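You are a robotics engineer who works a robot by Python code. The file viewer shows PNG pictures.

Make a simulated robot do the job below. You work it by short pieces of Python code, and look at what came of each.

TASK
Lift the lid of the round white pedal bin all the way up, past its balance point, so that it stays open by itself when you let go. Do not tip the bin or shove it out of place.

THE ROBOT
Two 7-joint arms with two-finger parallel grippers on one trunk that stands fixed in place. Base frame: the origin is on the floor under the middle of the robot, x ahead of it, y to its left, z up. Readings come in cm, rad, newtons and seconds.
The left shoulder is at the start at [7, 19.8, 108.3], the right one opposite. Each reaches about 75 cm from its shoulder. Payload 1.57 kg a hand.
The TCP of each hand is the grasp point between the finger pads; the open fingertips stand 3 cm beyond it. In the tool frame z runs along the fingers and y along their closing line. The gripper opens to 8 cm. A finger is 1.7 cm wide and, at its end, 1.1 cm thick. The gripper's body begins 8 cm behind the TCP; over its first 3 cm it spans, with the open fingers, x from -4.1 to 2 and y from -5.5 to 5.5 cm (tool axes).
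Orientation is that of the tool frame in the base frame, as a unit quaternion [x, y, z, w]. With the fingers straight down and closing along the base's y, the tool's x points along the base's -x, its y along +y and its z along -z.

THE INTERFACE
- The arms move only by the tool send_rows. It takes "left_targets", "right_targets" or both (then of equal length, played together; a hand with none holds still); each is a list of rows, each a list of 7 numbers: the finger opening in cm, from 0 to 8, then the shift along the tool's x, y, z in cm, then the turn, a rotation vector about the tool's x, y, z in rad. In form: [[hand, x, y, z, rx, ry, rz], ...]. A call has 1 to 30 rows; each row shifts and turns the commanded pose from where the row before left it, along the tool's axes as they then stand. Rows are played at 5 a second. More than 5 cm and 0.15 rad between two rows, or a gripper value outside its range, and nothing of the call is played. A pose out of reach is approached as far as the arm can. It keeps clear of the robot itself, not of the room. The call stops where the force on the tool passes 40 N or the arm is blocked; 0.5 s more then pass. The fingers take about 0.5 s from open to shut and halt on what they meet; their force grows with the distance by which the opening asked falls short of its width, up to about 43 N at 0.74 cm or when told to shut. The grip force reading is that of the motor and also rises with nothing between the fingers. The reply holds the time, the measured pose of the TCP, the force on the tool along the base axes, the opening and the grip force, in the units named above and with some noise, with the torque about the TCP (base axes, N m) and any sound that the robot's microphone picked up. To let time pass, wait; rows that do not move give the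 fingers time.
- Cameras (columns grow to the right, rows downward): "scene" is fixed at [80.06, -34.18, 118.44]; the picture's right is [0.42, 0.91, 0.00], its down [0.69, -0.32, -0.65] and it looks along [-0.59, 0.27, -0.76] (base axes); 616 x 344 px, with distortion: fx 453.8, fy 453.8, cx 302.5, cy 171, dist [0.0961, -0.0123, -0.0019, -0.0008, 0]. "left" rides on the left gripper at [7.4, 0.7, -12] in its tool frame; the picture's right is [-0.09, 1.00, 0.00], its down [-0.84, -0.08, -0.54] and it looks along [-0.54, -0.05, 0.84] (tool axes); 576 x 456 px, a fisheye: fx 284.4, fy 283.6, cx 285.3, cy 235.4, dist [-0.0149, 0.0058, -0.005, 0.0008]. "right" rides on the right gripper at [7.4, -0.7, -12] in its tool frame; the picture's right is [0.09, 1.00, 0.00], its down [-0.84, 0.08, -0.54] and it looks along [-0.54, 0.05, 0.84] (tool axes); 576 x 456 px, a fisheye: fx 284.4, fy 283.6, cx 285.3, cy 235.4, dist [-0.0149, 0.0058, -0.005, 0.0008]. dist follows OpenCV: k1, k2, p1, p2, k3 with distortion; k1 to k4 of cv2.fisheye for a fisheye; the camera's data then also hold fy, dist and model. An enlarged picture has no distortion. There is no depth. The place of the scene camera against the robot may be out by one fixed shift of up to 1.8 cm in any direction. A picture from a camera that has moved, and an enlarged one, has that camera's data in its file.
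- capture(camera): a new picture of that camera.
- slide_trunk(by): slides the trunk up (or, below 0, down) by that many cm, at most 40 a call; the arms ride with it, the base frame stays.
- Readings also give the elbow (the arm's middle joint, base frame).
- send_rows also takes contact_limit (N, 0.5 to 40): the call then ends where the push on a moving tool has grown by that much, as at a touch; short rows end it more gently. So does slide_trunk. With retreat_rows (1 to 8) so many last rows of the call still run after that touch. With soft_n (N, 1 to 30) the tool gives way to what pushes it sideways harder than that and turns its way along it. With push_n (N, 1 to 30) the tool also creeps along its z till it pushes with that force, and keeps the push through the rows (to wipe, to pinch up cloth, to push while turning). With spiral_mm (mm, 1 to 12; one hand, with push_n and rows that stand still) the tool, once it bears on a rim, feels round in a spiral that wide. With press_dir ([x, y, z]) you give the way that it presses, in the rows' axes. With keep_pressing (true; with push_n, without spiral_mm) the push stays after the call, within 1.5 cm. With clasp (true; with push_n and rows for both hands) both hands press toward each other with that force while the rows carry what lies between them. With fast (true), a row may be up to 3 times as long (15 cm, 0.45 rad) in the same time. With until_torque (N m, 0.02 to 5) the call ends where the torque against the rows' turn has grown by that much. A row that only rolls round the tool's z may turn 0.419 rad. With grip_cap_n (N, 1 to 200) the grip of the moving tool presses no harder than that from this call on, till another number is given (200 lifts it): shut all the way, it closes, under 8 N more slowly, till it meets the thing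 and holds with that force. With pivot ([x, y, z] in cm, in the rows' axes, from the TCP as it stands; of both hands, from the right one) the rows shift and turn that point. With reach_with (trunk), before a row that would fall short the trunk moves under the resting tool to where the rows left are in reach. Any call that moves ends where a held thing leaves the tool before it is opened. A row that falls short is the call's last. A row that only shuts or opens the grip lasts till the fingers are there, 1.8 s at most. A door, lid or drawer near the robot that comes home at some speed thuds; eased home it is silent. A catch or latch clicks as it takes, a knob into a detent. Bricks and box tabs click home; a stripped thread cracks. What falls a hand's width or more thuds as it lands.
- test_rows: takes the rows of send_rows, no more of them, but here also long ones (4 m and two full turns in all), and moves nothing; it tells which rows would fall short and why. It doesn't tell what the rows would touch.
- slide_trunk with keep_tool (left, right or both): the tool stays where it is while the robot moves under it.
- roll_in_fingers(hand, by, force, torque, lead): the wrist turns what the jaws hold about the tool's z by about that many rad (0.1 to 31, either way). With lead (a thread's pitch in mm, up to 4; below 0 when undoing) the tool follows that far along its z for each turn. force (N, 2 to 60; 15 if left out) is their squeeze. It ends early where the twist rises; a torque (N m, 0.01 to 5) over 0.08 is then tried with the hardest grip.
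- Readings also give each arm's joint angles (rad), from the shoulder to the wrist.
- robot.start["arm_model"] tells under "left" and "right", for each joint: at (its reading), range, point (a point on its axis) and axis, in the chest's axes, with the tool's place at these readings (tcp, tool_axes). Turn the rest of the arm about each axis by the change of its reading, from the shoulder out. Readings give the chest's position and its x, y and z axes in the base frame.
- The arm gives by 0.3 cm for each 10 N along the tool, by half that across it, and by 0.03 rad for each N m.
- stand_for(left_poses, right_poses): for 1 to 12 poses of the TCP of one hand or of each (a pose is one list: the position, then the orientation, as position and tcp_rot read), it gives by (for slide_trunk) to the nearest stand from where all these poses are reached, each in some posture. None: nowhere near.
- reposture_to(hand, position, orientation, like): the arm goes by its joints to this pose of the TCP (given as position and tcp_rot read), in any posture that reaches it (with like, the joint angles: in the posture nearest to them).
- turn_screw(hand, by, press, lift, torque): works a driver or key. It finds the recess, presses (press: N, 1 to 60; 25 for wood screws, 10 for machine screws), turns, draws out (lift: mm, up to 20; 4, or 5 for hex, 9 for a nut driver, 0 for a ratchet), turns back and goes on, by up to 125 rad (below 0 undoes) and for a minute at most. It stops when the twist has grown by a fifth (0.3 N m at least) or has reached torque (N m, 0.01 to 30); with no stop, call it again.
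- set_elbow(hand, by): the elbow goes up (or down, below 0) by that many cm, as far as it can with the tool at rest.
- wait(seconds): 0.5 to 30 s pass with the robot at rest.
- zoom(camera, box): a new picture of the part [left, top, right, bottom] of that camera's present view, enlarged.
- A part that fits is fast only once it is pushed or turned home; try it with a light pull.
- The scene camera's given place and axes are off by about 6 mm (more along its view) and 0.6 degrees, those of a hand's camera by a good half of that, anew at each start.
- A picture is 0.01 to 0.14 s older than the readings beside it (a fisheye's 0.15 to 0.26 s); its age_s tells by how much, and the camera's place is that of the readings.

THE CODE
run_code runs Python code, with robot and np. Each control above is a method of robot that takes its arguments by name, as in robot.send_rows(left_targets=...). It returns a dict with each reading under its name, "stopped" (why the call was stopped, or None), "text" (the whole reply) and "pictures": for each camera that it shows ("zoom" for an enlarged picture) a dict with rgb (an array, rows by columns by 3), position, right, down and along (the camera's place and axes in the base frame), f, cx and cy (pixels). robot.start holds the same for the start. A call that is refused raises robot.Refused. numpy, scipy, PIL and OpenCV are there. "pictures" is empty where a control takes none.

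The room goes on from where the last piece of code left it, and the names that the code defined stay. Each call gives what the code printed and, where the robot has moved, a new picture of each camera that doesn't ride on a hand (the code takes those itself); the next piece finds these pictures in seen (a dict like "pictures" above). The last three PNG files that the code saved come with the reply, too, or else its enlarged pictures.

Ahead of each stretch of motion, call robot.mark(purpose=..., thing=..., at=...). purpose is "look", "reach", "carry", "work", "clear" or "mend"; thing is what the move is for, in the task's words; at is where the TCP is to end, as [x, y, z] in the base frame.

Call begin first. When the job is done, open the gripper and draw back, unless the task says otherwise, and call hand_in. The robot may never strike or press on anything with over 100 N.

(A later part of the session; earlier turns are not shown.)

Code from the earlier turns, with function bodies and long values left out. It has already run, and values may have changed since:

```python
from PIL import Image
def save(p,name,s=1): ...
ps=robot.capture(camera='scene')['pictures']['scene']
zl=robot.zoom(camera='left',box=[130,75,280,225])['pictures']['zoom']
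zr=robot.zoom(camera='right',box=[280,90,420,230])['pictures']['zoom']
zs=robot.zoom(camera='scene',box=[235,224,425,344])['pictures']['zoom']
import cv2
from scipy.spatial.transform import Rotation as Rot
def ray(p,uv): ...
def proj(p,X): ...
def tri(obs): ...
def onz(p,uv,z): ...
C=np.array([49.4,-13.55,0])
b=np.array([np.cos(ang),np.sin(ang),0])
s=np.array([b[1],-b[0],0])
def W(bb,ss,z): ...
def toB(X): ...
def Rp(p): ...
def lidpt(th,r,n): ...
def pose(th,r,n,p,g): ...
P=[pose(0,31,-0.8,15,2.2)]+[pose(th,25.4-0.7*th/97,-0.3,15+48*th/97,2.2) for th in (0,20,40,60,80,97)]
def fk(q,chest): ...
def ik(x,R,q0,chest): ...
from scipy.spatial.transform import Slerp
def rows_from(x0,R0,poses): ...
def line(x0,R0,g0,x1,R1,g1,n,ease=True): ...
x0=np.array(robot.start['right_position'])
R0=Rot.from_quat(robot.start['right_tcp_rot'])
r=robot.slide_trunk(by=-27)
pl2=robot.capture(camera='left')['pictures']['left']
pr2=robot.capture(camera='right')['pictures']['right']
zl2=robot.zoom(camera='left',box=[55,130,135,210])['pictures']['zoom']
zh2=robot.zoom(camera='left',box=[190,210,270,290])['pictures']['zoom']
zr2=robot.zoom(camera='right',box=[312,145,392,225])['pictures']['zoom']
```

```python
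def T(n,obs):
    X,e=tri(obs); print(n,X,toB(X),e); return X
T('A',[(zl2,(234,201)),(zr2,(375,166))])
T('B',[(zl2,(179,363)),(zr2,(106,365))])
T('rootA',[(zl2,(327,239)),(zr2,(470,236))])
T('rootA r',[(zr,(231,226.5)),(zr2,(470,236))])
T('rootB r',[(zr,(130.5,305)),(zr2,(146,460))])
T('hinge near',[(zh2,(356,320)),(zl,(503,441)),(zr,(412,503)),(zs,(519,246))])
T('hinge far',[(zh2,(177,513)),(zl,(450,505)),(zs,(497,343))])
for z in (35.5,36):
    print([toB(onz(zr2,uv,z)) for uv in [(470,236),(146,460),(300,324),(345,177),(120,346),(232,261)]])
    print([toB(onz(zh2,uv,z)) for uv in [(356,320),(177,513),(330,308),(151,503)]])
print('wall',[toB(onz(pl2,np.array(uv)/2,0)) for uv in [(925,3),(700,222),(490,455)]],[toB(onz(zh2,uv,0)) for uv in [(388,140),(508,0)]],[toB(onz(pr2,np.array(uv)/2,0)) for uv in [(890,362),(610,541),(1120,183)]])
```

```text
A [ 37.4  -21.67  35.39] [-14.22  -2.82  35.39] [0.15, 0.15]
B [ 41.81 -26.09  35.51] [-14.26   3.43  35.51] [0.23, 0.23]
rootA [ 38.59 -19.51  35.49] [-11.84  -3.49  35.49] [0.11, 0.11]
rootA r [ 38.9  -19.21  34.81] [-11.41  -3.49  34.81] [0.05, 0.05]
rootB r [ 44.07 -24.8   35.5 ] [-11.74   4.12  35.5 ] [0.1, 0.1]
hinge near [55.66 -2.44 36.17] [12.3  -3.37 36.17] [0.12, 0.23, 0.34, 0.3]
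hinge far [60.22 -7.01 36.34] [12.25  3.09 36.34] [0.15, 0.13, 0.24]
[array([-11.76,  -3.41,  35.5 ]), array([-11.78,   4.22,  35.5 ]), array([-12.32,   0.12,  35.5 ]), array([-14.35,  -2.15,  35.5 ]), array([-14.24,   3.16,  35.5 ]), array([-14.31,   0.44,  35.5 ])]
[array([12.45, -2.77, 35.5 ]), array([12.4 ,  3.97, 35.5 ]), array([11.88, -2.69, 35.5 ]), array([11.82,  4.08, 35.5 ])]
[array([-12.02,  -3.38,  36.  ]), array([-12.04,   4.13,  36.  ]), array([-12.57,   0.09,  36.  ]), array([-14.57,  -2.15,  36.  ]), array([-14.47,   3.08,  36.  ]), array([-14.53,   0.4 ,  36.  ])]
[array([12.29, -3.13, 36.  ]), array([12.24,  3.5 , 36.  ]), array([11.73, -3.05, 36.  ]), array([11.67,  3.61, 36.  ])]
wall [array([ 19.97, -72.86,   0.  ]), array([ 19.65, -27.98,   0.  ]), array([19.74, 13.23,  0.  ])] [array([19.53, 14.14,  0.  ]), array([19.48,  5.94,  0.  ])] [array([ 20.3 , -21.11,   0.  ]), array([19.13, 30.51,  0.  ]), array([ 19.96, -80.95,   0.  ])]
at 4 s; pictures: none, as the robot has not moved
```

```python
C=C+0.3*s
Hb,Hz=12.2,35.25   # hinge; n=0 is the tab's middle plane
def cur(r): return np.array(r['right_position']),Rot.from_quat(r['right_tcp_rot'])
x0,R0=cur(r)
G=2.2
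x1,R1=pose(0,29.0,-0.6,12,G)
ctrl=W(-25,0,38.0)
sl=Slerp([0,1],Rot.concatenate([R0,R1])); n=14; path=[]
for i in range(1,n+1):
    u=i/n; u=0.5*u+0.5*(3*u*u-2*u**3)
    path.append(((1-u)**2*x0+2*u*(1-u)*ctrl+u*u*x1,sl(min(u,1)),8+(G-8)*min(1,u*1.25)))
rows=rows_from(x0,R0,path)
print(np.array(rows)); t=robot.test_rows(right_targets=rows)['text']; print(t)
if 'every row' in t:
    robot.mark(purpose='reach',thing='lid of the pedal bin',at=[float(v) for v in pose(0,25.2,-0.9,12,G)[0]])
    r=robot.send_rows(right_targets=rows); print(r['text']); print(x1,R1.as_quat())
    xc,Rc=x1,R1
    pr3=robot.capture(camera='right')['pictures']['right']; save(pr3,'r.png',2)
    zl3=robot.zoom(camera='left',box=[30,110,130,210])['pictures']['zoom']; save(zl3,'zl.png')
    zr3=robot.zoom(camera='right',box=[215,100,355,240])['pictures']['zoom']; save(zr3,'zr.png')
```

```text
[[ 7.69  0.2   0.1   1.65 -0.06 -0.02  0.03]
 [ 7.28  0.28  0.02  2.06 -0.07 -0.03  0.04]
 [ 6.8   0.35 -0.12  2.3  -0.09 -0.04  0.04]
 [ 6.25  0.4  -0.3   2.39 -0.1  -0.04  0.05]
 [ 5.65  0.41 -0.48  2.33 -0.11 -0.04  0.05]
 [ 5.02  0.39 -0.62  2.17 -0.11 -0.05  0.06]
 [ 4.38  0.34 -0.7   1.93 -0.11 -0.05  0.06]
 [ 3.73  0.26 -0.7   1.65 -0.11 -0.05  0.06]
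 [ 3.1   0.18 -0.64  1.39 -0.11 -0.05  0.06]
 [ 2.5   0.11 -0.52  1.15 -0.11 -0.04  0.05]
 [ 2.2   0.05 -0.37  0.96 -0.1  -0.04  0.05]
 [ 2.2   0.01 -0.23  0.79 -0.09 -0.04  0.04]
 [ 2.2  -0.   -0.12  0.64 -0.07 -0.03  0.04]
 [ 2.2  -0.   -0.05  0.49 -0.06 -0.02  0.03]]
every row is in reach
clock: 7.1
left_position: [40.86, 5.21, 54.18]
left_tcp_rot: [0.0, 1.0, 0.001, 0.0]
left_contact_force: [-0.4, -0.3, 0.5]
left_moment: [0.02, 0.02, -0.01]
left_finger_gap: 8.0
left_gripper_force: 0.0
left_joint angles: [0.738, 0.398, -0.963, 2.011, 0.913, -2.011, 1.22]
left_elbow: [24.2, 27.71, 64.74]
right_position: [35.87, -27.49, 36.36]
right_tcp_rot: [0.296, 0.719, 0.582, 0.238]
right_contact_force: [0.1, 0.5, 0.4]
right_moment: [0.02, -0.01, 0.02]
right_finger_gap: 2.19
right_gripper_force: 0.1
right_joint angles: [-0.321, 0.274, 0.489, 1.375, 1.85, -1.292, -0.295]
right_elbow: [1.85, -27.83, 57.95]
right joints allow a turn about the tool's z of: [3.665, -2.618]
trunk travel left (down, up): [-38.6, 55.4]
chest position: [0.19, -0.04, 81.2]
chest axes: [[1.0, 0.0, -0.0015], [0.0, 1.0, 0.0007], [0.0015, -0.0007, 1.0]]
[ 35.89 -27.63  36.35] [0.3  0.72 0.58 0.24]
at 7 s; pictures: scene, r.png, zl.png, zr.png
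```

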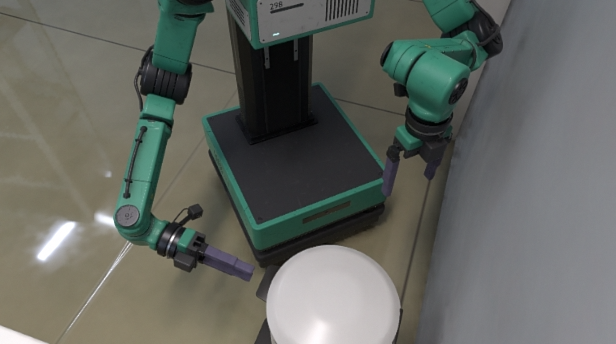

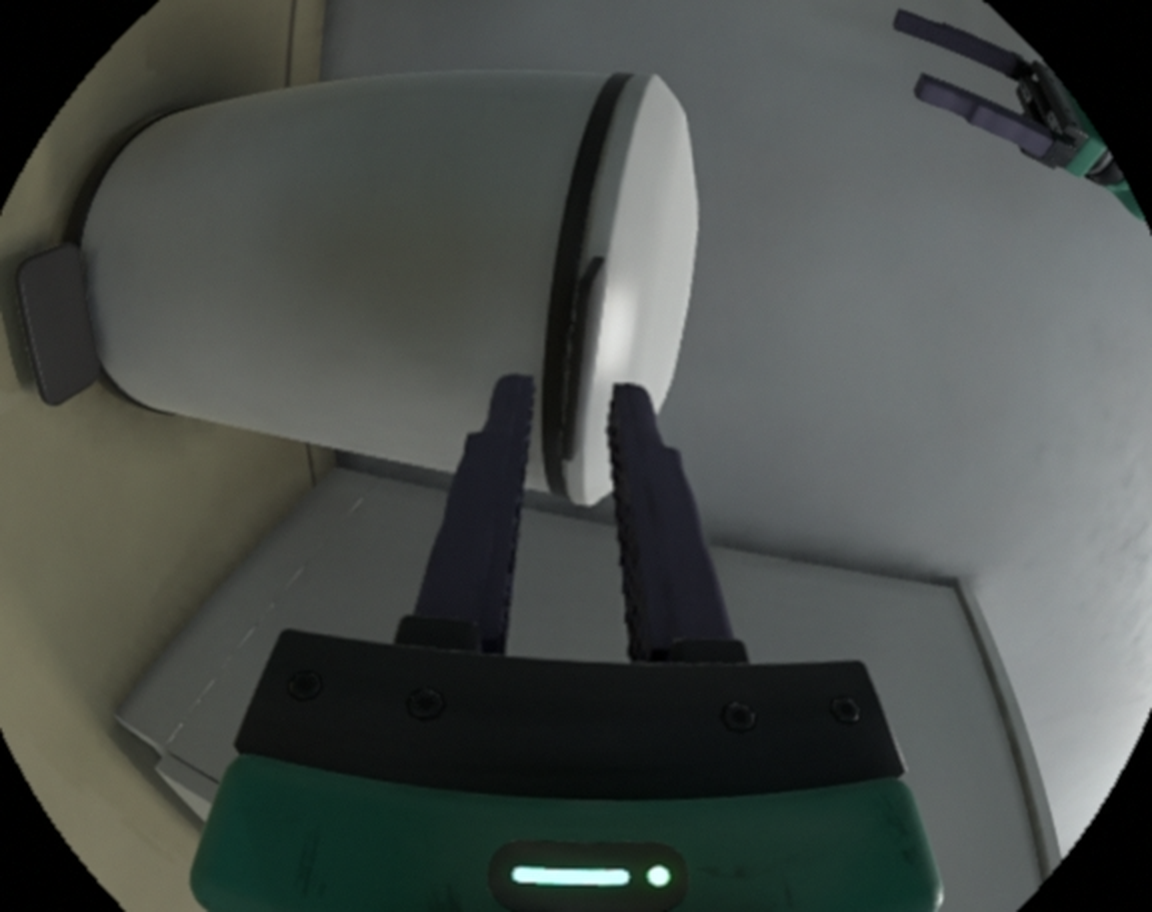

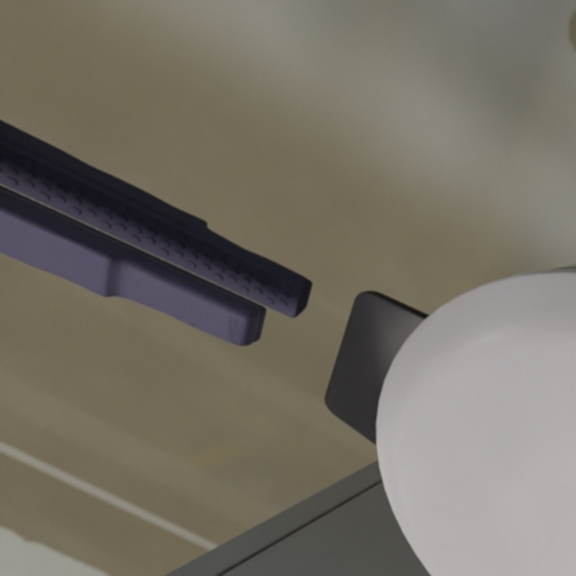

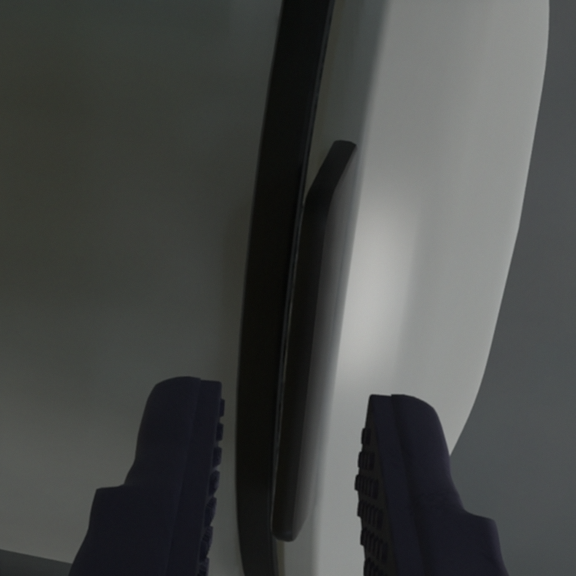

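```python
T('rootA top',[(zr3,(356,144)),(zr2,(470,236))])
T('A top',[(zr3,(328,204)),(zr2,(375,166))])
T('B top',[(zr3,(295,540)),(zr2,(106,365))])
def onb(p,uv,bb):
    o,d=ray(p,uv); return toB(o+d*(bb-(o-C)@b)/(d@b))
print('tab front bottom/top',onb(zr3,(289,380),-14.3),onb(zr3,(309,380),-14.3))
print('band bottom, lid bottom, rim top',onb(zr3,(241,330),-12.3),onb(zr3,(291,330),-12.3),onb(zr3,(345,330),-12.3))
# fingertips
xm,Rm=cur(r)
for nm,q in (('low inner +x',[0.6,-1.1,3]),('up inner +x',[0.6,1.1,3]),('low inner -x',[-0.6,-1.1,3])):
    X=xm+Rm.apply(q); print(nm,toB(X),proj(zr3,X),proj(zl3,X))
X=T('low tip',[(zr3,(221,381)),(zl3,(302,283))]); print(Rm.inv().apply(X-xm))
X=T('up tip',[(zr3,(370,394)),(zl3,(266,308))]); print(Rm.inv().apply(X-xm))
X=T('A',[(zr3,(328,204)),(zl3,(364,294))])
X=T('B',[(zr3,(295,540)),(zl3,(326,402))])
X=T('rootA',[(zr3,(356,144)),(zl3,(425,318))])
```

```text
rootA top [ 38.69 -19.6   35.61] [-11.84  -3.65  35.61] [0.05, 0.05]
A top [ 37.47 -21.7   35.57] [-14.18  -3.05  35.57] [0.05, 0.05]
B top [ 42.   -26.12  35.64] [-14.14   3.28  35.64] [0.01, 0.01]
tab front bottom/top [-14.3   -0.04  35.25] [-14.3   -0.11  35.6 ]
band bottom, lid bottom, rim top [-12.3   -0.04  33.87] [-12.3   -0.2   34.84] [-12.3   -0.37  35.88]
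low inner +x [-16.72  -0.72  34.66] [[222.78 391.26]] [[300.79 302.34]]
up inner +x [-16.26  -0.71  36.81] [[364.94 403.4 ]] [[268.99 321.17]]
low inner -x [-16.72   0.48  34.66] [[218.42 460.64]] [[295.04 324.28]]
low tip [ 36.73 -25.02  34.55] [-17.06  -1.24  34.55] [0.26, 0.26]
[ 1.12 -1.28  2.69]
up tip [ 37.21 -24.75  36.81] [-16.53  -1.09  36.81] [0.11, 0.11]
[0.97 1.05 2.74]
A [ 37.26 -21.63  35.51] [-14.29  -3.25  35.51] [0.16, 0.16]
B [ 41.53 -26.1   35.57] [-14.46   2.94  35.57] [0.18, 0.18]
rootA [ 38.46 -19.63  35.51] [-12.02  -3.8   35.51] [0.2, 0.2]
at 7 s; pictures: none, as the robot has not moved
```

```python
Hb,Hz=12.2,35.1
x1,R1=pose(0,25.15,-0.45,12,G)
rows=rows_from(xc,Rc,line(xc,Rc,G,x1,R1,G,4))
r=robot.send_rows(right_targets=rows,contact_limit=4); print(r['text']); print(x1)
xc,Rc=x1,R1
zl4=robot.zoom(camera='left',box=[45,125,125,205])['pictures']['zoom']; save(zl4,'zl.png')
zr4=robot.zoom(camera='right',box=[215,100,355,240])['pictures']['zoom']; save(zr4,'zr.png')
zs4=robot.zoom(camera='scene',box=[215,250,320,315])['pictures']['zoom']; save(zs4,'zs.png')
```

```text
clock: 9.8
left_position: [40.87, 5.21, 54.17]
left_tcp_rot: [0.0, 1.0, 0.001, 0.0]
left_contact_force: [0.5, -0.8, -0.1]
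left_moment: [0.01, 0.0, 0.0]
left_finger_gap: 8.0
left_gripper_force: 0.1
left_joint angles: [0.738, 0.398, -0.963, 2.011, 0.913, -2.011, 1.22]
left_elbow: [24.2, 27.71, 64.74]
right_position: [38.47, -24.64, 36.19]
right_tcp_rot: [0.295, 0.72, 0.581, 0.237]
right_contact_force: [0.6, 1.0, 0.5]
right_moment: [0.02, -0.03, -0.05]
right_finger_gap: 2.19
right_gripper_force: 0.0
right_joint angles: [-0.276, 0.236, 0.422, 1.405, 1.796, -1.218, -0.26]
right_elbow: [3.13, -26.59, 57.51]
right joints allow a turn about the tool's z of: [3.665, -2.618]
trunk travel left (down, up): [-38.6, 55.4]
chest position: [0.2, -0.03, 81.2]
chest axes: [[1.0, 0.0, -0.0017], [0.0, 1.0, 0.0007], [0.0017, -0.0007, 1.0]]
[ 38.6  -24.89  36.35]
at 10 s; pictures: scene, zl.png, zr.png, zs.png
```

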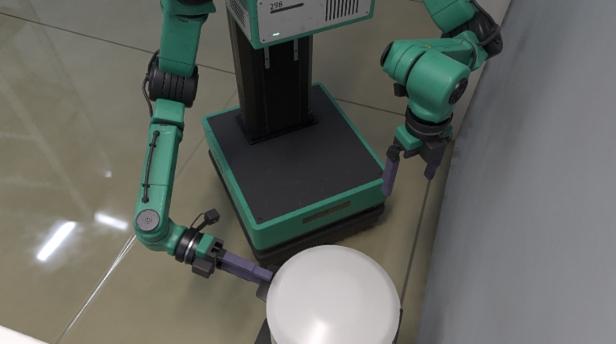

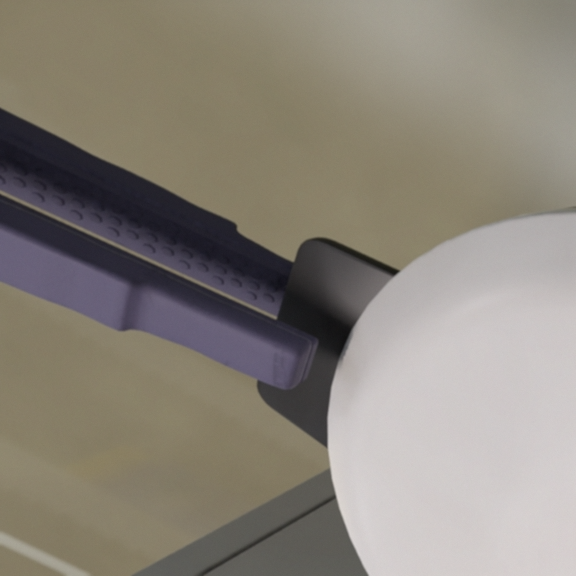

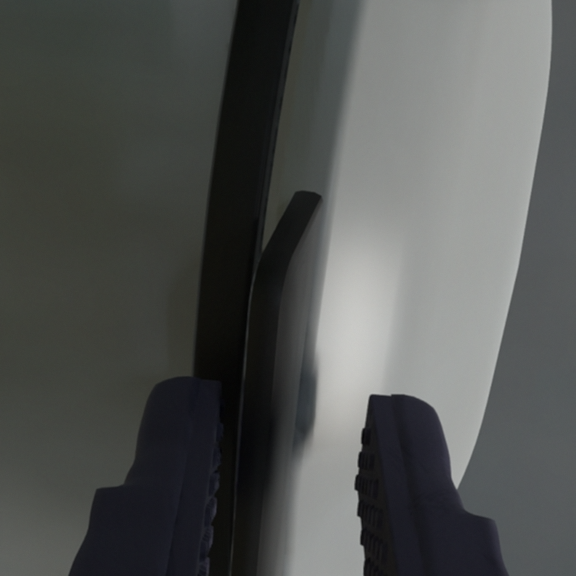

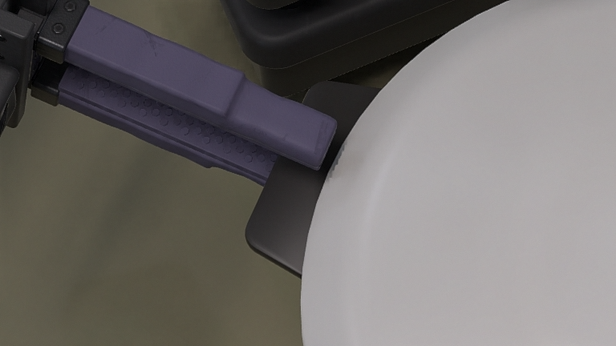

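```python
def pitch(th): return 12+54*th/97
path=[]
for th in (1.5,4,7.5,11.5,16,20.5,25,29.5,34,38.5,42.5,45):
    g=2.2 if th<10 else (1.85 if th<20 else 1.5)
    x,R=pose(th,25.15,-0.45+0.6*min(1,th/25),pitch(th),g); path.append((x,R,g))
rows=rows_from(xc,Rc,path)
t=robot.test_rows(right_targets=rows)['text']; print(t)
if 'every row' in t:
    robot.mark(purpose='work',thing='lid of the pedal bin',at=[float(v) for v in pose(97,25.15,0.15,66,1.5)[0]])
    r=robot.send_rows(right_targets=rows); print(r['text'])
    xc,Rc=path[-1][:2]; print(xc)
    pl5=robot.capture(camera='left')['pictures']['left']; save(pl5,'l.png',2)
    zr5=robot.zoom(camera='right',box=[215,120,355,260])['pictures']['zoom']; save(zr5,'zr.png')
    u,v=proj(ps,lidpt(45,25,0))[0]; print(u,v)
    zs5=robot.zoom(camera='scene',box=[int(u-52),int(v-32),int(u+52),int(v+32)])['pictures']['zoom']; save(zs5,'zs.png')
```

```text
every row is in reach
clock: 12.6
left_position: [40.87, 5.2, 54.17]
left_tcp_rot: [0.0, 1.0, 0.001, 0.0]
left_contact_force: [-0.7, -0.2, 0.5]
left_moment: [0.0, -0.02, -0.03]
left_finger_gap: 8.0
left_gripper_force: 0.0
left_joint angles: [0.738, 0.398, -0.963, 2.012, 0.913, -2.012, 1.222]
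left_elbow: [24.2, 27.71, 64.74]
right_position: [44.19, -18.86, 55.18]
right_tcp_rot: [0.341, 0.828, 0.412, 0.169]
right_contact_force: [-0.7, -0.1, -0.4]
right_moment: [-0.02, 0.02, 0.0]
right_finger_gap: 1.55
right_gripper_force: 0.5
right_joint angles: [-0.272, 0.515, 0.122, 2.346, 1.009, -1.192, 1.1]
right_elbow: [4.08, -32.41, 59.73]
right joints allow a turn about the tool's z of: [2.269, -6.283]
trunk travel left (down, up): [-38.6, 55.4]
chest position: [0.22, -0.03, 81.15]
chest axes: [[1.0, 0.0, -0.0019], [0.0, 1.0, 0.0006], [0.0019, -0.0006, 1.0]]
[ 44.39 -19.04  55.4 ]
305.7852330556989 252.10774345095243
at 13 s; pictures: scene, l.png, zr.png, zs.png
```

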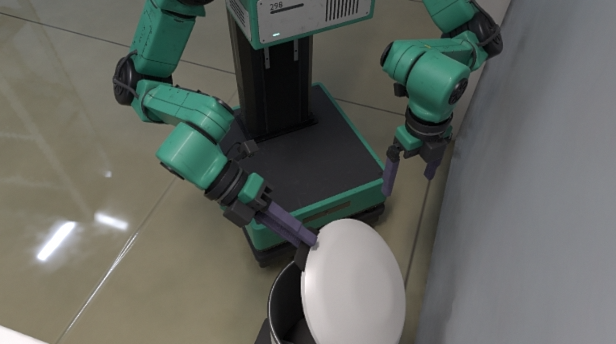

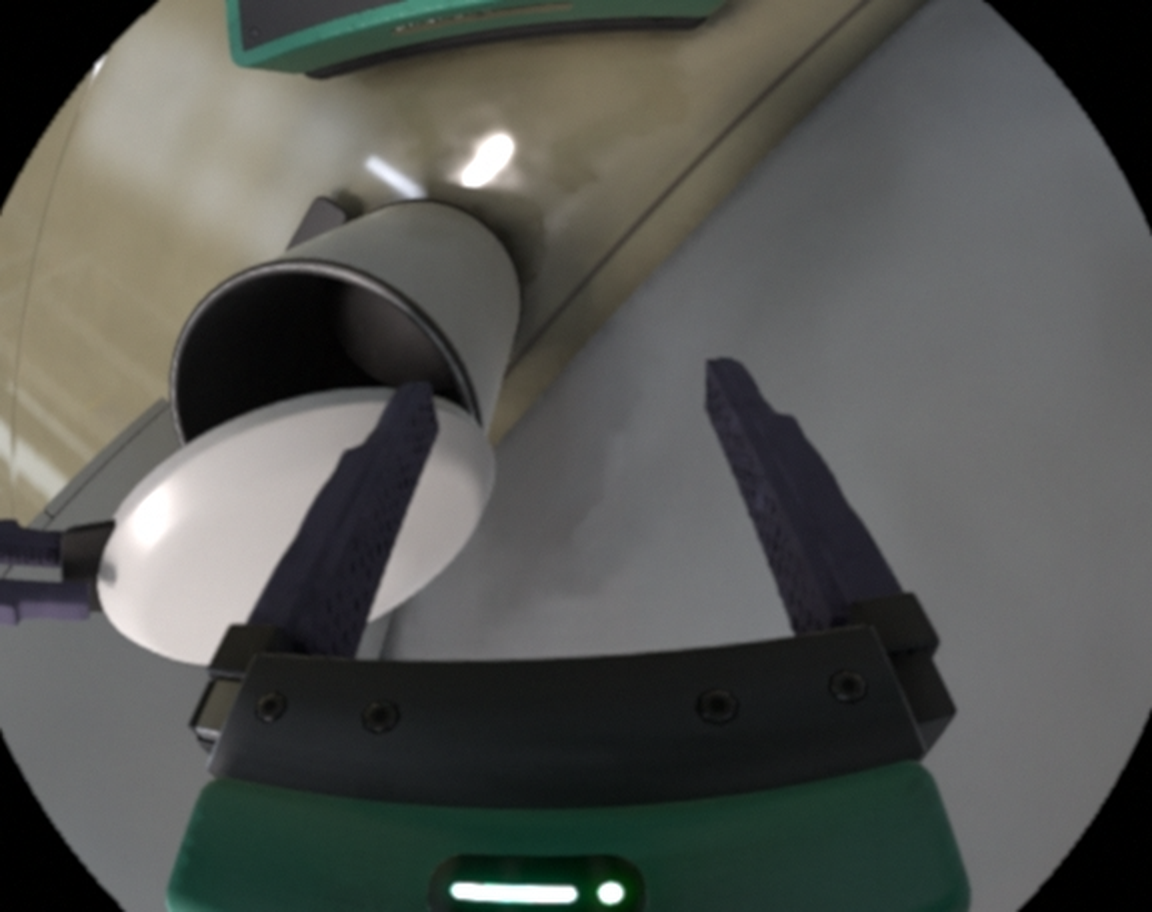

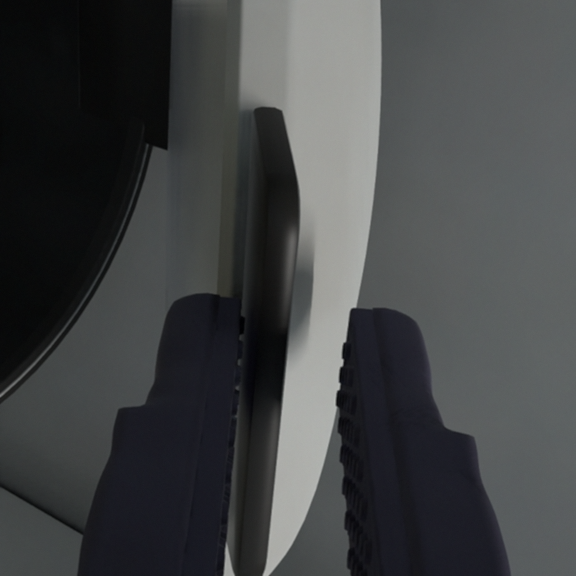

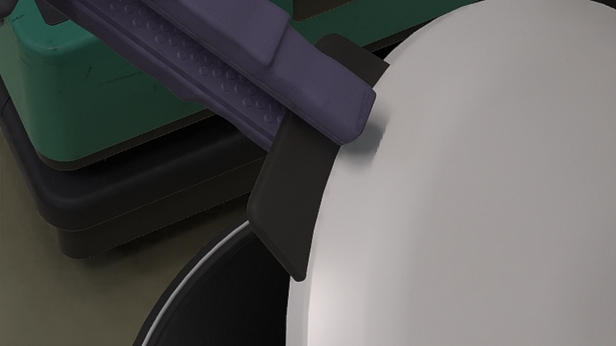

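```python
zl5=robot.zoom(camera='left',box=[10,245,90,325])['pictures']['zoom']; save(zl5,'zl.png')
def ons(p,uv,ss):
    o,d=ray(p,uv); return o+d*(ss-(o-C)@s)/(d@s)
def pol(X):
    q=toB(X); return np.array([np.hypot(Hb-q[0],q[2]-Hz),np.degrees(np.arctan2(q[2]-Hz,Hb-q[0])),q[1]])
print('rootA at 0',pol(ons(zr4,(321,195),-3.65)),pol(ons(zr3,(356,144),-3.65)))
print('rootA at 45',pol(ons(zr5,(281,110),-3.65)))
X=T('rootA',[(zr5,(281,110)),(zs5,(390,65))]);print(pol(X))
print('scene 0', pol(ons(zs4,(246,243),3.3)), 'scene 45',pol(ons(zs5,(249,213),3.3)))
xm,Rm=cur(r); print('tip',pol(xm+Rm.apply([0,-.77,3])),pol(xm+Rm.apply([0,.77,3])))
```

```text
rootA at 0 [23.9   1.02 -3.65] [24.29  1.27 -3.65]
rootA at 45 [24.62 45.75 -3.65]
rootA [ 43.49 -14.29  52.86] [-4.68 -3.98 52.86] [0.45, 0.45]
[24.5  46.46 -3.98]
scene 0 [26.52  4.01  3.3 ] scene 45 [27.51 47.88  3.3 ]
tip [25.01 44.91 -0.27] [25.26 48.37 -0.27]
at 13 s; pictures: zl.png
```

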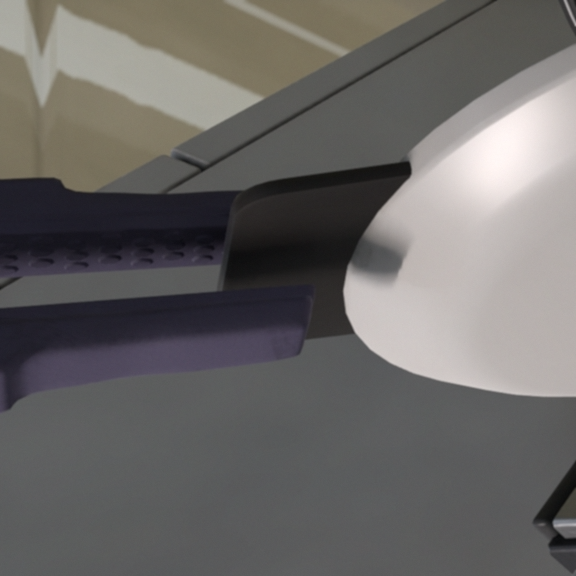

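```python
X=T('rootA',[(zr5,(281,110)),(zl5,(411,175))]);print(pol(X))
X=T('rootA 3',[(zr5,(281,110)),(zl5,(411,175)),(zs5,(390,65))]);print(pol(X))
X=T('up tip',[(zr5,(351,308)),(zl5,(315,285))]);print(pol(X),Rm.inv().apply(X-xm))
print('tab edge',pol(ons(zl5,(231,212),-3.0)),pol(ons(zl5,(221,288),0.0)))
X=T('rootA at 0',[(zr4,(321,195)),(zl4,(393,276))]);print(pol(X))
X=T('rootA at 0',[(zr3,(356,144)),(zl3,(425,318))]);print(pol(X))
print('hinge block inner far corner',toB(ons(zr5,(168,149),3.3)))
```

```text
rootA [ 43.85 -14.48  52.3 ] [-4.57 -3.59 52.3 ] [0.14, 0.14]
[24.02 45.73 -3.59]
rootA 3 [ 43.53 -14.17  52.64] [-4.57 -4.04 52.64] [0.5, 0.2, 0.46]
[24.27 46.3  -4.04]
up tip [ 45.5  -16.38  54.08] [-4.75 -1.08 54.08] [0.08, 0.08]
[25.45 48.23 -1.08] [0.82 0.75 2.8 ]
tab edge [26.67 45.71 -3.  ] [26.63 45.88  0.  ]
rootA at 0 [ 38.45 -19.61  35.51] [-12.01  -3.83  35.51] [0.12, 0.12]
[24.21  0.96 -3.83]
rootA at 0 [ 38.46 -19.63  35.51] [-12.02  -3.8   35.51] [0.2, 0.2]
[24.22  0.98 -3.8 ]
hinge block inner far corner [10.08  3.3  36.95]
at 13 s; pictures: none, as the robot has not moved
```

```python
path=[]
for th in (47.5,51.5,56,60.5,65,69.5,74,78.5,82.5,86,88.5,90):
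    x,R=pose(th,25.15,0.15,pitch(th),1.5); path.append((x,R,1.5))
rows=rows_from(xc,Rc,path)
t=robot.test_rows(right_targets=rows)['text']; print(t)
if 'every row' in t:
    r=robot.send_rows(right_targets=rows); print(r['text'])
    xc,Rc=path[-1][:2]; print(xc)
    pl6=robot.capture(camera='left')['pictures']['left']; save(pl6,'l.png',2)
    zr6=robot.zoom(camera='right',box=[215,120,355,260])['pictures']['zoom']; save(zr6,'zr.png')
    u,v=proj(ps,lidpt(90,25,0))[0]; print(u,v); v=min(v,305)
    zs6=robot.zoom(camera='scene',box=[int(u-62),int(v-38),int(u+62),int(v+38)])['pictures']['zoom']; save(zs6,'zs.png')
```

```text
every row is in reach
clock: 15.3
left_position: [40.88, 5.24, 54.16]
left_tcp_rot: [0.0, 1.0, 0.001, 0.0]
left_contact_force: [0.5, 0.4, -1.0]
left_moment: [0.02, 0.01, -0.02]
left_finger_gap: 8.0
left_gripper_force: 0.0
left_joint angles: [0.738, 0.398, -0.963, 2.016, 0.913, -2.014, 1.222]
left_elbow: [24.41, 27.27, 64.65]
right_position: [57.75, -5.31, 63.15]
right_tcp_rot: [0.368, 0.899, 0.219, 0.091]
right_contact_force: [0.0, 0.4, 0.1]
right_moment: [0.03, 0.02, -0.05]
right_finger_gap: 1.54
right_gripper_force: 0.0
right_joint angles: [0.904, 0.251, -0.649, 1.602, 0.796, -1.672, 1.567]
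right_elbow: [27.69, -24.29, 67.8]
right joints allow a turn about the tool's z of: [1.745, -4.712]
trunk travel left (down, up): [-38.6, 55.4]
chest position: [0.26, 0.05, 81.23]
chest axes: [[1.0, 0.0, -0.003], [0.0, 1.0, -0.0001], [0.003, 0.0001, 1.0]]
[57.78 -5.51 63.25]
422.99261065227824 263.3320388266734
at 15 s; pictures: scene, l.png, zr.png, zs.png
```

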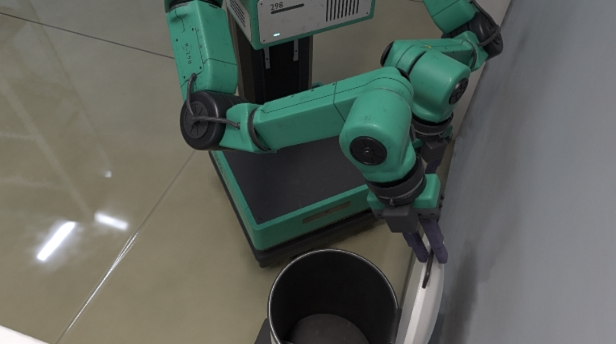

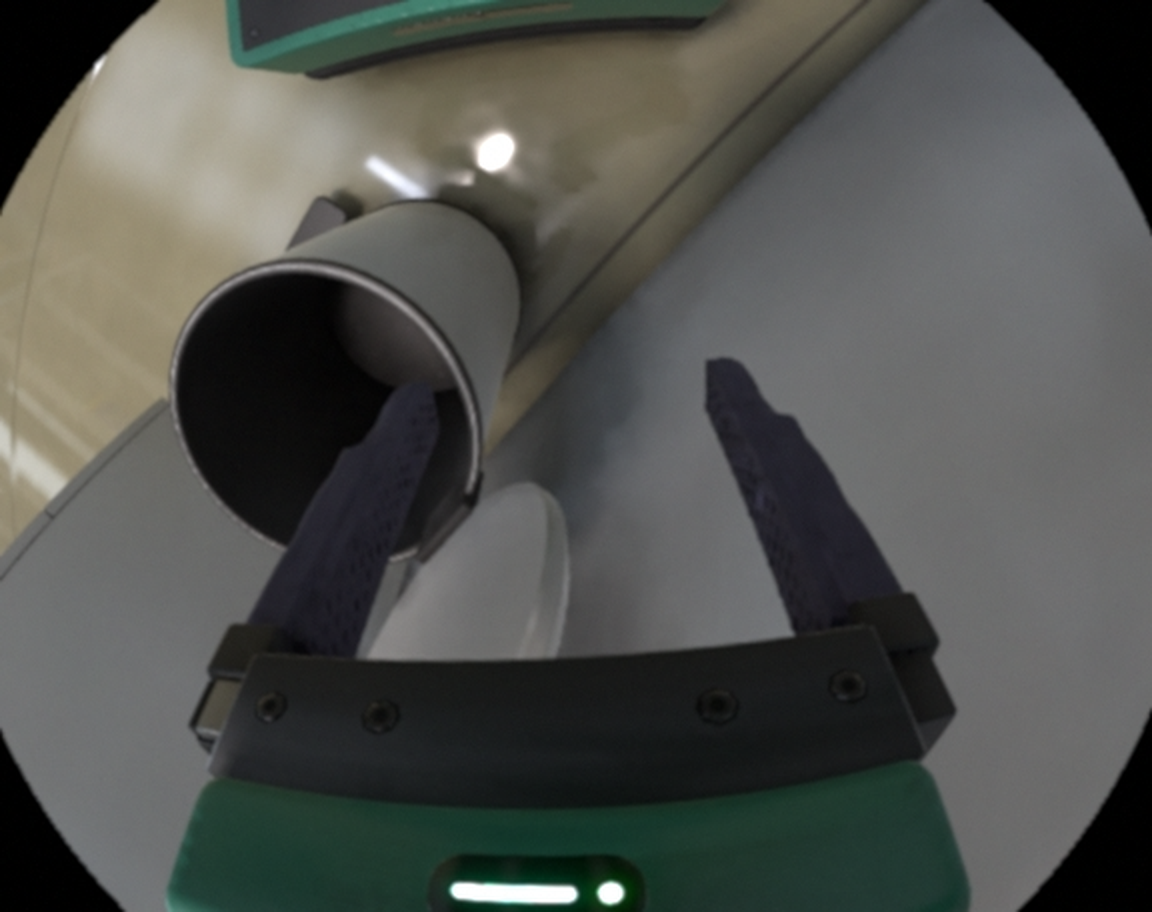

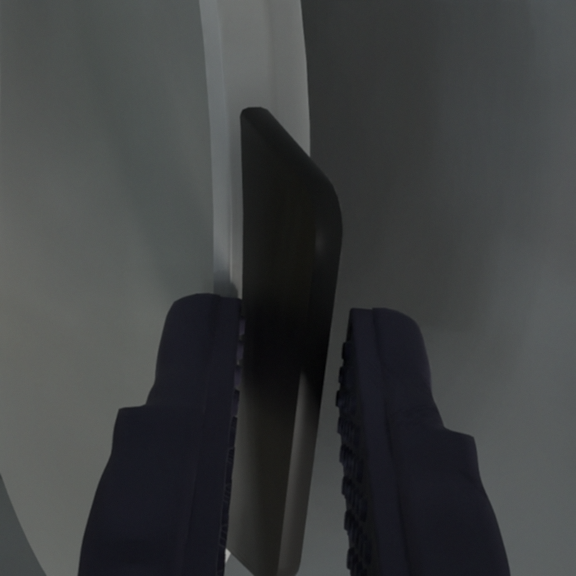

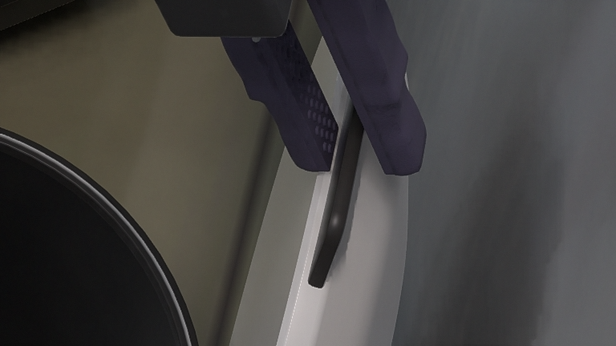

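```python
path=[]
for th in (91,92,93,94,95,96):
    x,R=pose(th,25.1,0.15,pitch(th),1.5); path.append((x,R,1.5))
rows=rows_from(xc,Rc,path)
t=robot.test_rows(right_targets=rows)['text']; print(t)
if 'every row' in t:
    r=robot.send_rows(right_targets=rows,contact_limit=2.5); print(r['text'])
    xc,Rc=path[-1][:2]; print(xc)
    pl7=robot.capture(camera='left')['pictures']['left']; save(pl7,'l.png',2)
    zr7=robot.zoom(camera='right',box=[215,120,355,260])['pictures']['zoom']; save(zr7,'zr.png')
    zs7=robot.zoom(camera='scene',box=[375,225,499,301])['pictures']['zoom']; save(zs7,'zs.png')
```

```text
every row is in reach
clock: 17.2
left_position: [40.88, 5.24, 54.17]
left_tcp_rot: [0.0, 1.0, 0.001, 0.0]
left_contact_force: [-1.0, 0.3, 0.7]
left_moment: [-0.02, 0.01, 0.0]
left_finger_gap: 8.0
left_gripper_force: 0.0
left_joint angles: [0.737, 0.398, -0.963, 2.016, 0.913, -2.014, 1.222]
left_elbow: [24.41, 27.27, 64.65]
right_position: [59.38, -3.58, 63.18]
right_tcp_rot: [0.37, 0.904, 0.2, 0.081]
right_contact_force: [-0.2, -1.3, -0.9]
right_moment: [0.01, -0.04, 0.0]
right_finger_gap: 1.55
right_gripper_force: 0.4
right_joint angles: [1.004, 0.169, -0.696, 1.428, 0.794, -1.665, 1.553]
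right_elbow: [29.09, -22.21, 69.72]
right joints allow a turn about the tool's z of: [1.745, -4.712]
trunk travel left (down, up): [-38.6, 55.4]
chest position: [0.26, 0.05, 81.23]
chest axes: [[1.0, 0.0001, -0.0029], [-0.0001, 1.0, 0.0], [0.0029, 0.0, 1.0]]
stopped in row 6 (right hand): the force on the tool changed by as much as was asked; the commanded pose now lies on the row's line, as far along as the tool got
[59.75 -3.52 63.09]
at 17 s; pictures: scene, l.png, zr.png, zs.png
```

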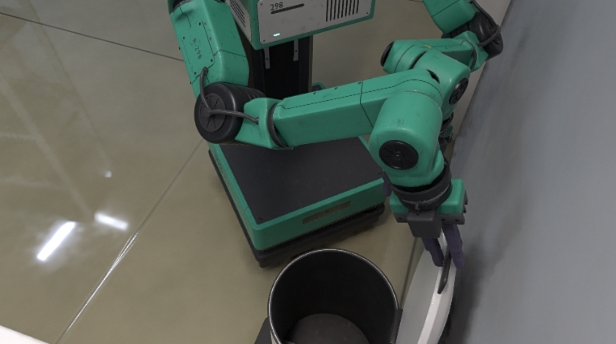

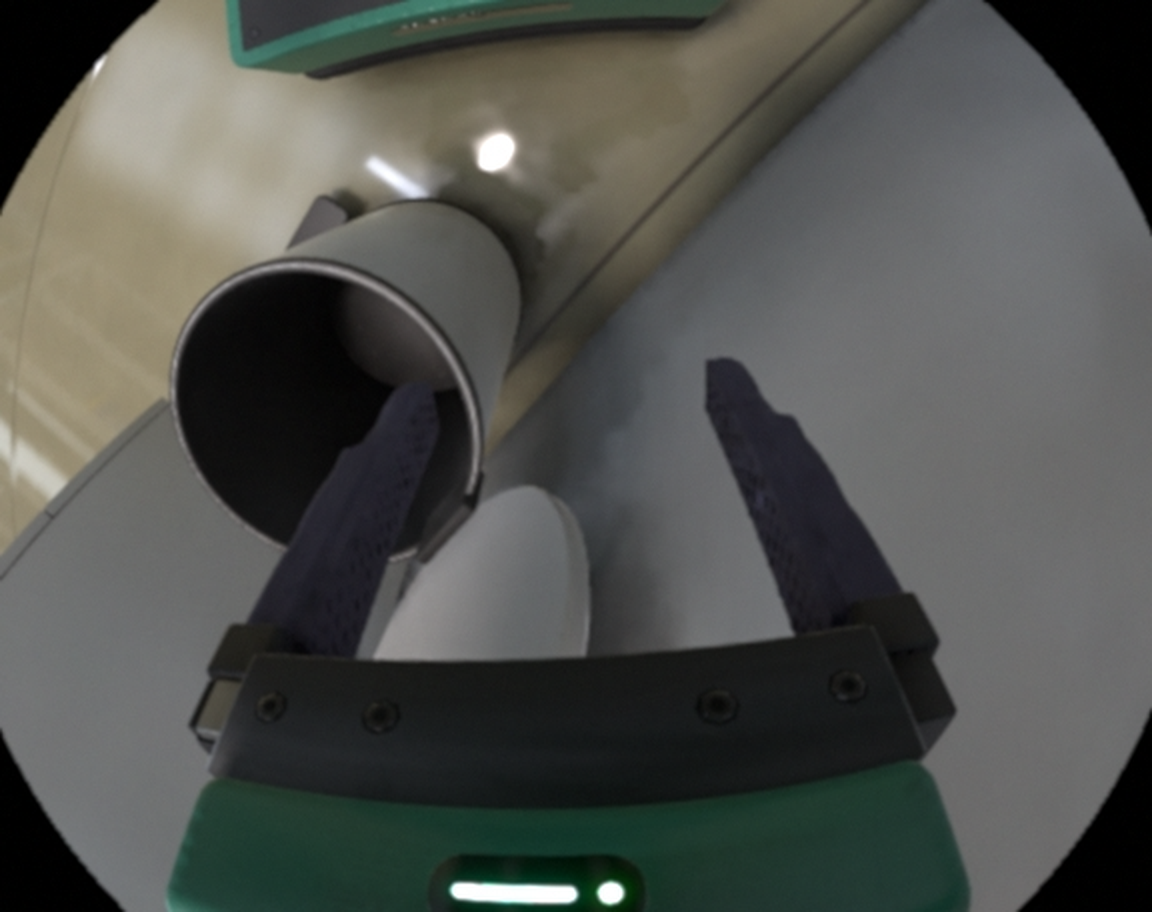

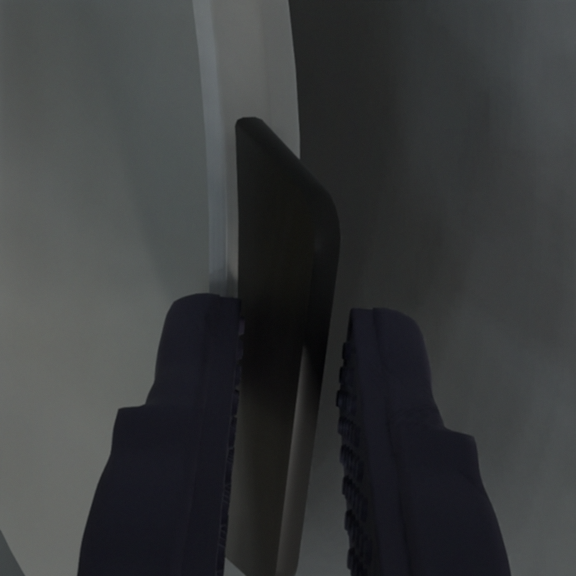

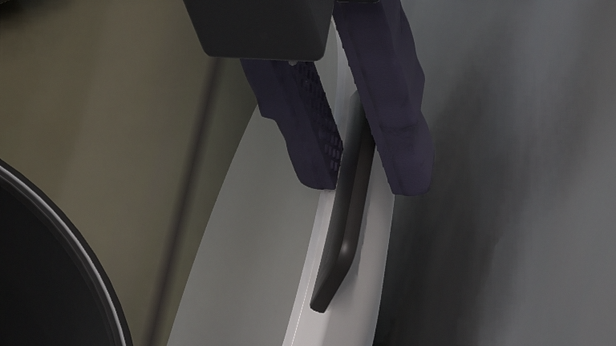

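```python
def shift(a,b_,box):
    l,t,rr,bb=box
    A=cv2.GaussianBlur(cv2.cvtColor(a['rgb'],cv2.COLOR_RGB2GRAY).astype(np.float32),(0,0),1)[t:bb,l:rr]
    B=cv2.GaussianBlur(cv2.cvtColor(b_['rgb'],cv2.COLOR_RGB2GRAY).astype(np.float32),(0,0),1)[t:bb,l:rr]
    M=np.eye(2,3,dtype=np.float32)
    cc,M=cv2.findTransformECC(A,B,M,cv2.MOTION_TRANSLATION,(3,200,1e-6),None,1); return M[:,2],round(cc,3)
for nm,box in (('rim',(95,125,190,165)),('pedal',(142,92,178,120)),('base',(105,5,170,45)),('cab',(20,200,80,270))):
    print(nm,shift(pl5,pl6,box) if nm!='cab' else '',shift(pl6,pl7,box))
xm,Rm=cur(r); print('tips',pol(xm+Rm.apply([0,-.77,2.85])),toB(xm+Rm.apply([0,1.9,2.85])),'body',toB(xm+Rm.apply([0,5.5,-8])),toB(xm+Rm.apply([0,6,-11])))
print(pol(ons(zr6,(266,109),-3.65)),pol(ons(zr7,(260,119),-3.65)))
pr7=robot.capture(camera='right')['pictures']['right']; save(pr7,'r.png',2)
zs7b=robot.zoom(camera='scene',box=[340,150,540,344])['pictures']['zoom']; save(zs7b,'zs.png',2)
zh7=robot.zoom(camera='left',box=[190,210,310,330])['pictures']['zoom']; save(zh7,'zh.png')
```

```text
rim (array([0.15, 0.11], dtype=float32), 0.998) (array([ 0.36, -0.4 ], dtype=float32), 0.985)
pedal (array([-0.05, -0.01], dtype=float32), 0.998) (array([ 0.67, -0.43], dtype=float32), 0.942)
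base (array([0.17, 0.06], dtype=float32), 0.994) (array([ 0.86, -0.09], dtype=float32), 0.994)
cab  (array([-0.02, -0.01], dtype=float32), 1.0)
tips [25.29 95.47 -0.23] [17.03 -0.23 61.4 ] body [15.72 -0.21 72.75] [14.91 -0.2  75.68]
[24.73 91.2  -3.65] [25.26 95.35 -3.65]
at 17 s; pictures: r.png, zs.png, zh.png
```

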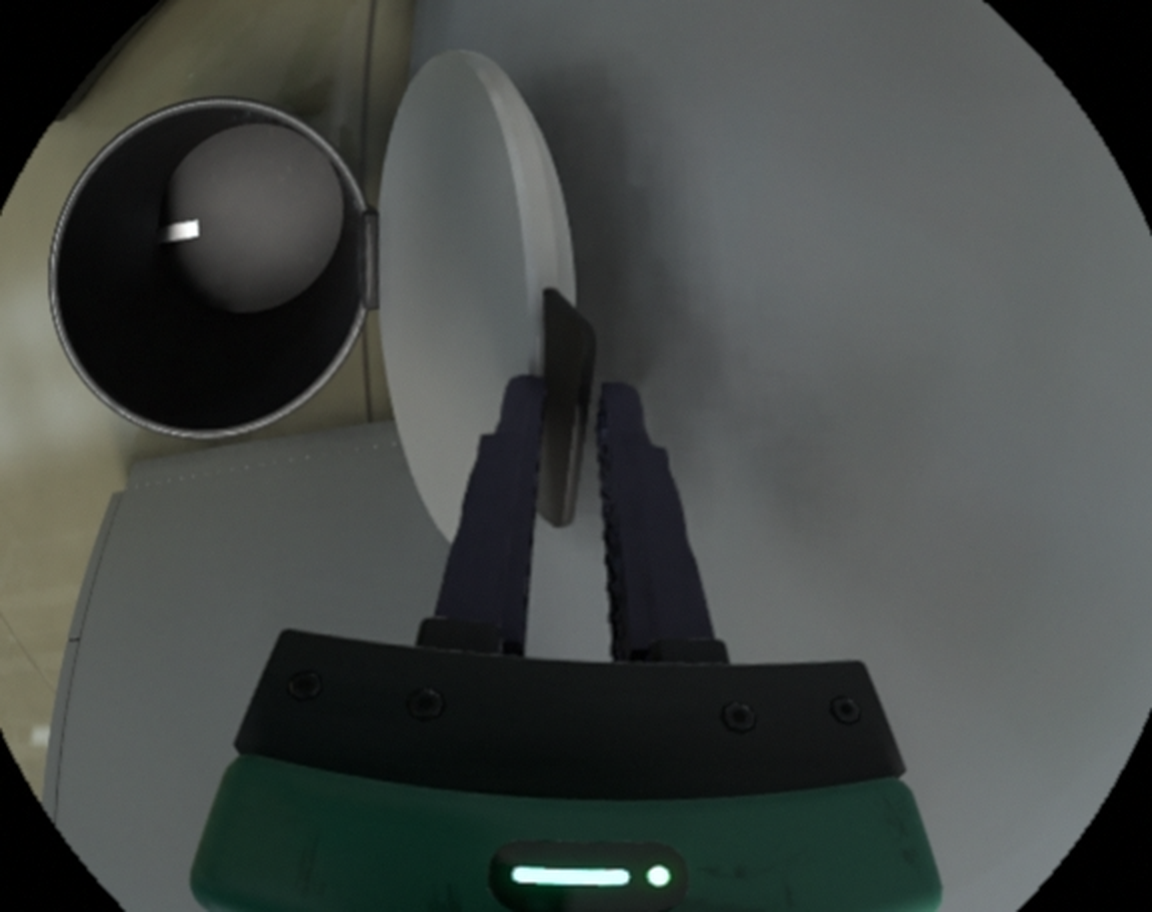

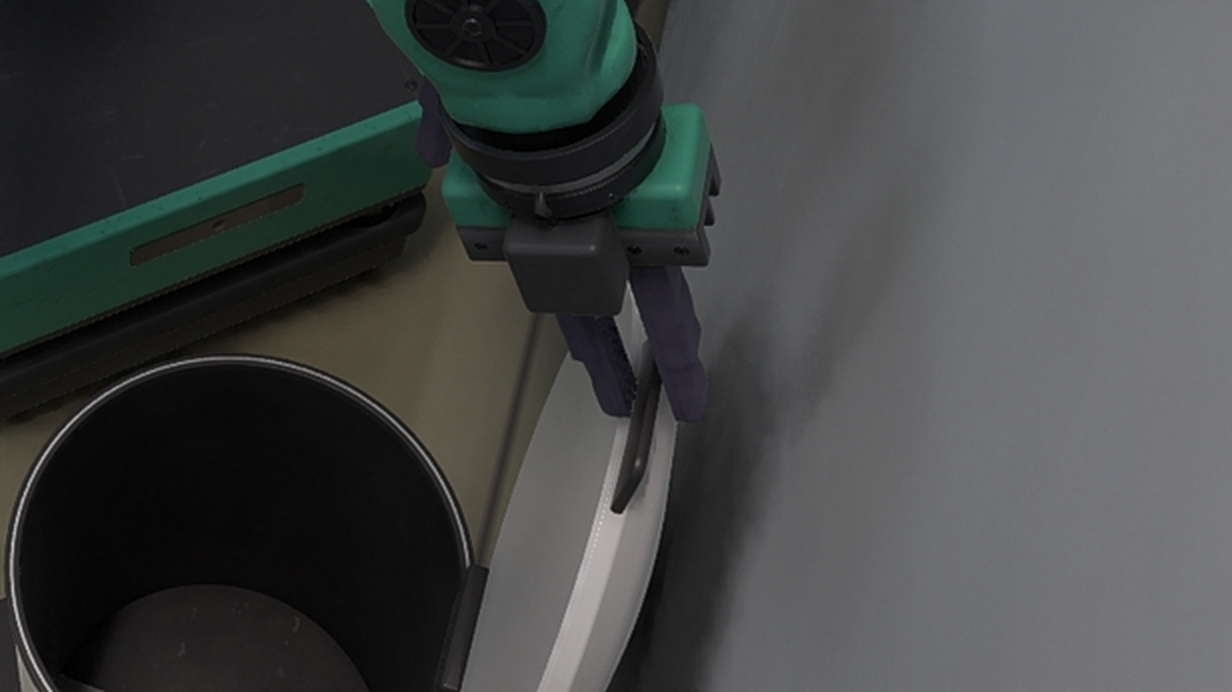

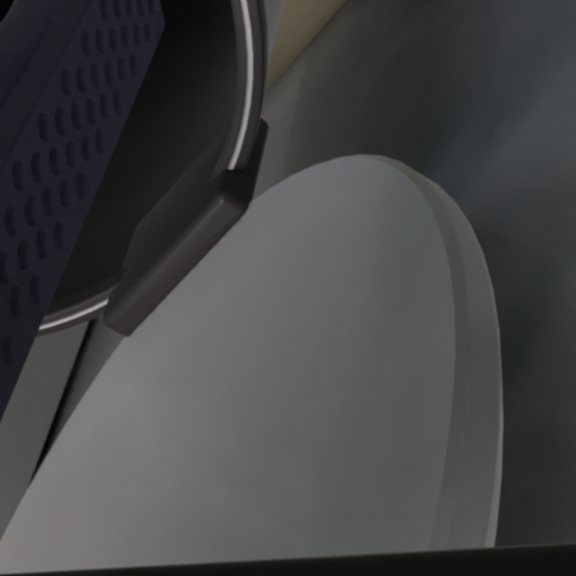

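```python
u,v=proj(ps,lidpt(90,25,0))[0]
zs7c=robot.zoom(camera='scene',box=[int(u-62),int(v-38),int(u+62),int(v+38)])['pictures']['zoom']
print('scene rim',shift(zs6,zs7c,(0,110,200,340)),'floor line/base',shift(zs6,zs7c,(0,0,130,70)))
zh7c=robot.zoom(camera='left',box=[190,210,270,290])['pictures']['zoom']
Image.fromarray(np.hstack([zh2['rgb'],zh7c['rgb']])).save('cmp_h.png')
Image.fromarray(np.vstack([zs6['rgb'],zs7c['rgb']])).resize((1232,1384)).save('cmp_s.png')
w=robot.wait(seconds=0.5); print(w['text'])
```

```text
scene rim (array([ 0.84, -1.38], dtype=float32), 0.995) floor line/base (array([-0.13,  0.08], dtype=float32), 0.999)
clock: 17.7
left_position: [40.88, 5.25, 54.17]
left_tcp_rot: [0.0, 1.0, 0.001, 0.0]
left_contact_force: [0.8, -0.8, 0.1]
left_mean force: [0.11, -0.24, -0.16]
left_moment: [-0.01, -0.03, 0.0]
left_finger_gap: 8.0
left_gripper_force: 0.1
left_joint angles: [0.737, 0.398, -0.963, 2.016, 0.913, -2.014, 1.222]
left_elbow: [24.41, 27.27, 64.65]
right_position: [59.38, -3.58, 63.18]
right_tcp_rot: [0.37, 0.903, 0.201, 0.081]
right_contact_force: [0.3, -0.6, 0.2]
right_mean force: [-0.32, -0.08, -0.23]
right_moment: [-0.02, -0.01, -0.01]
right_finger_gap: 1.55
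right_gripper_force: 0.1
right_joint angles: [1.002, 0.169, -0.696, 1.429, 0.794, -1.665, 1.553]
right_elbow: [29.09, -22.21, 69.72]
trunk travel left (down, up): [-38.6, 55.4]
chest position: [0.26, 0.05, 81.23]
chest axes: [[1.0, 0.0, -0.0029], [0.0, 1.0, 0.0], [0.0029, 0.0, 1.0]]
at 18 s; pictures: scene, cmp_h.png, cmp_s.png
```

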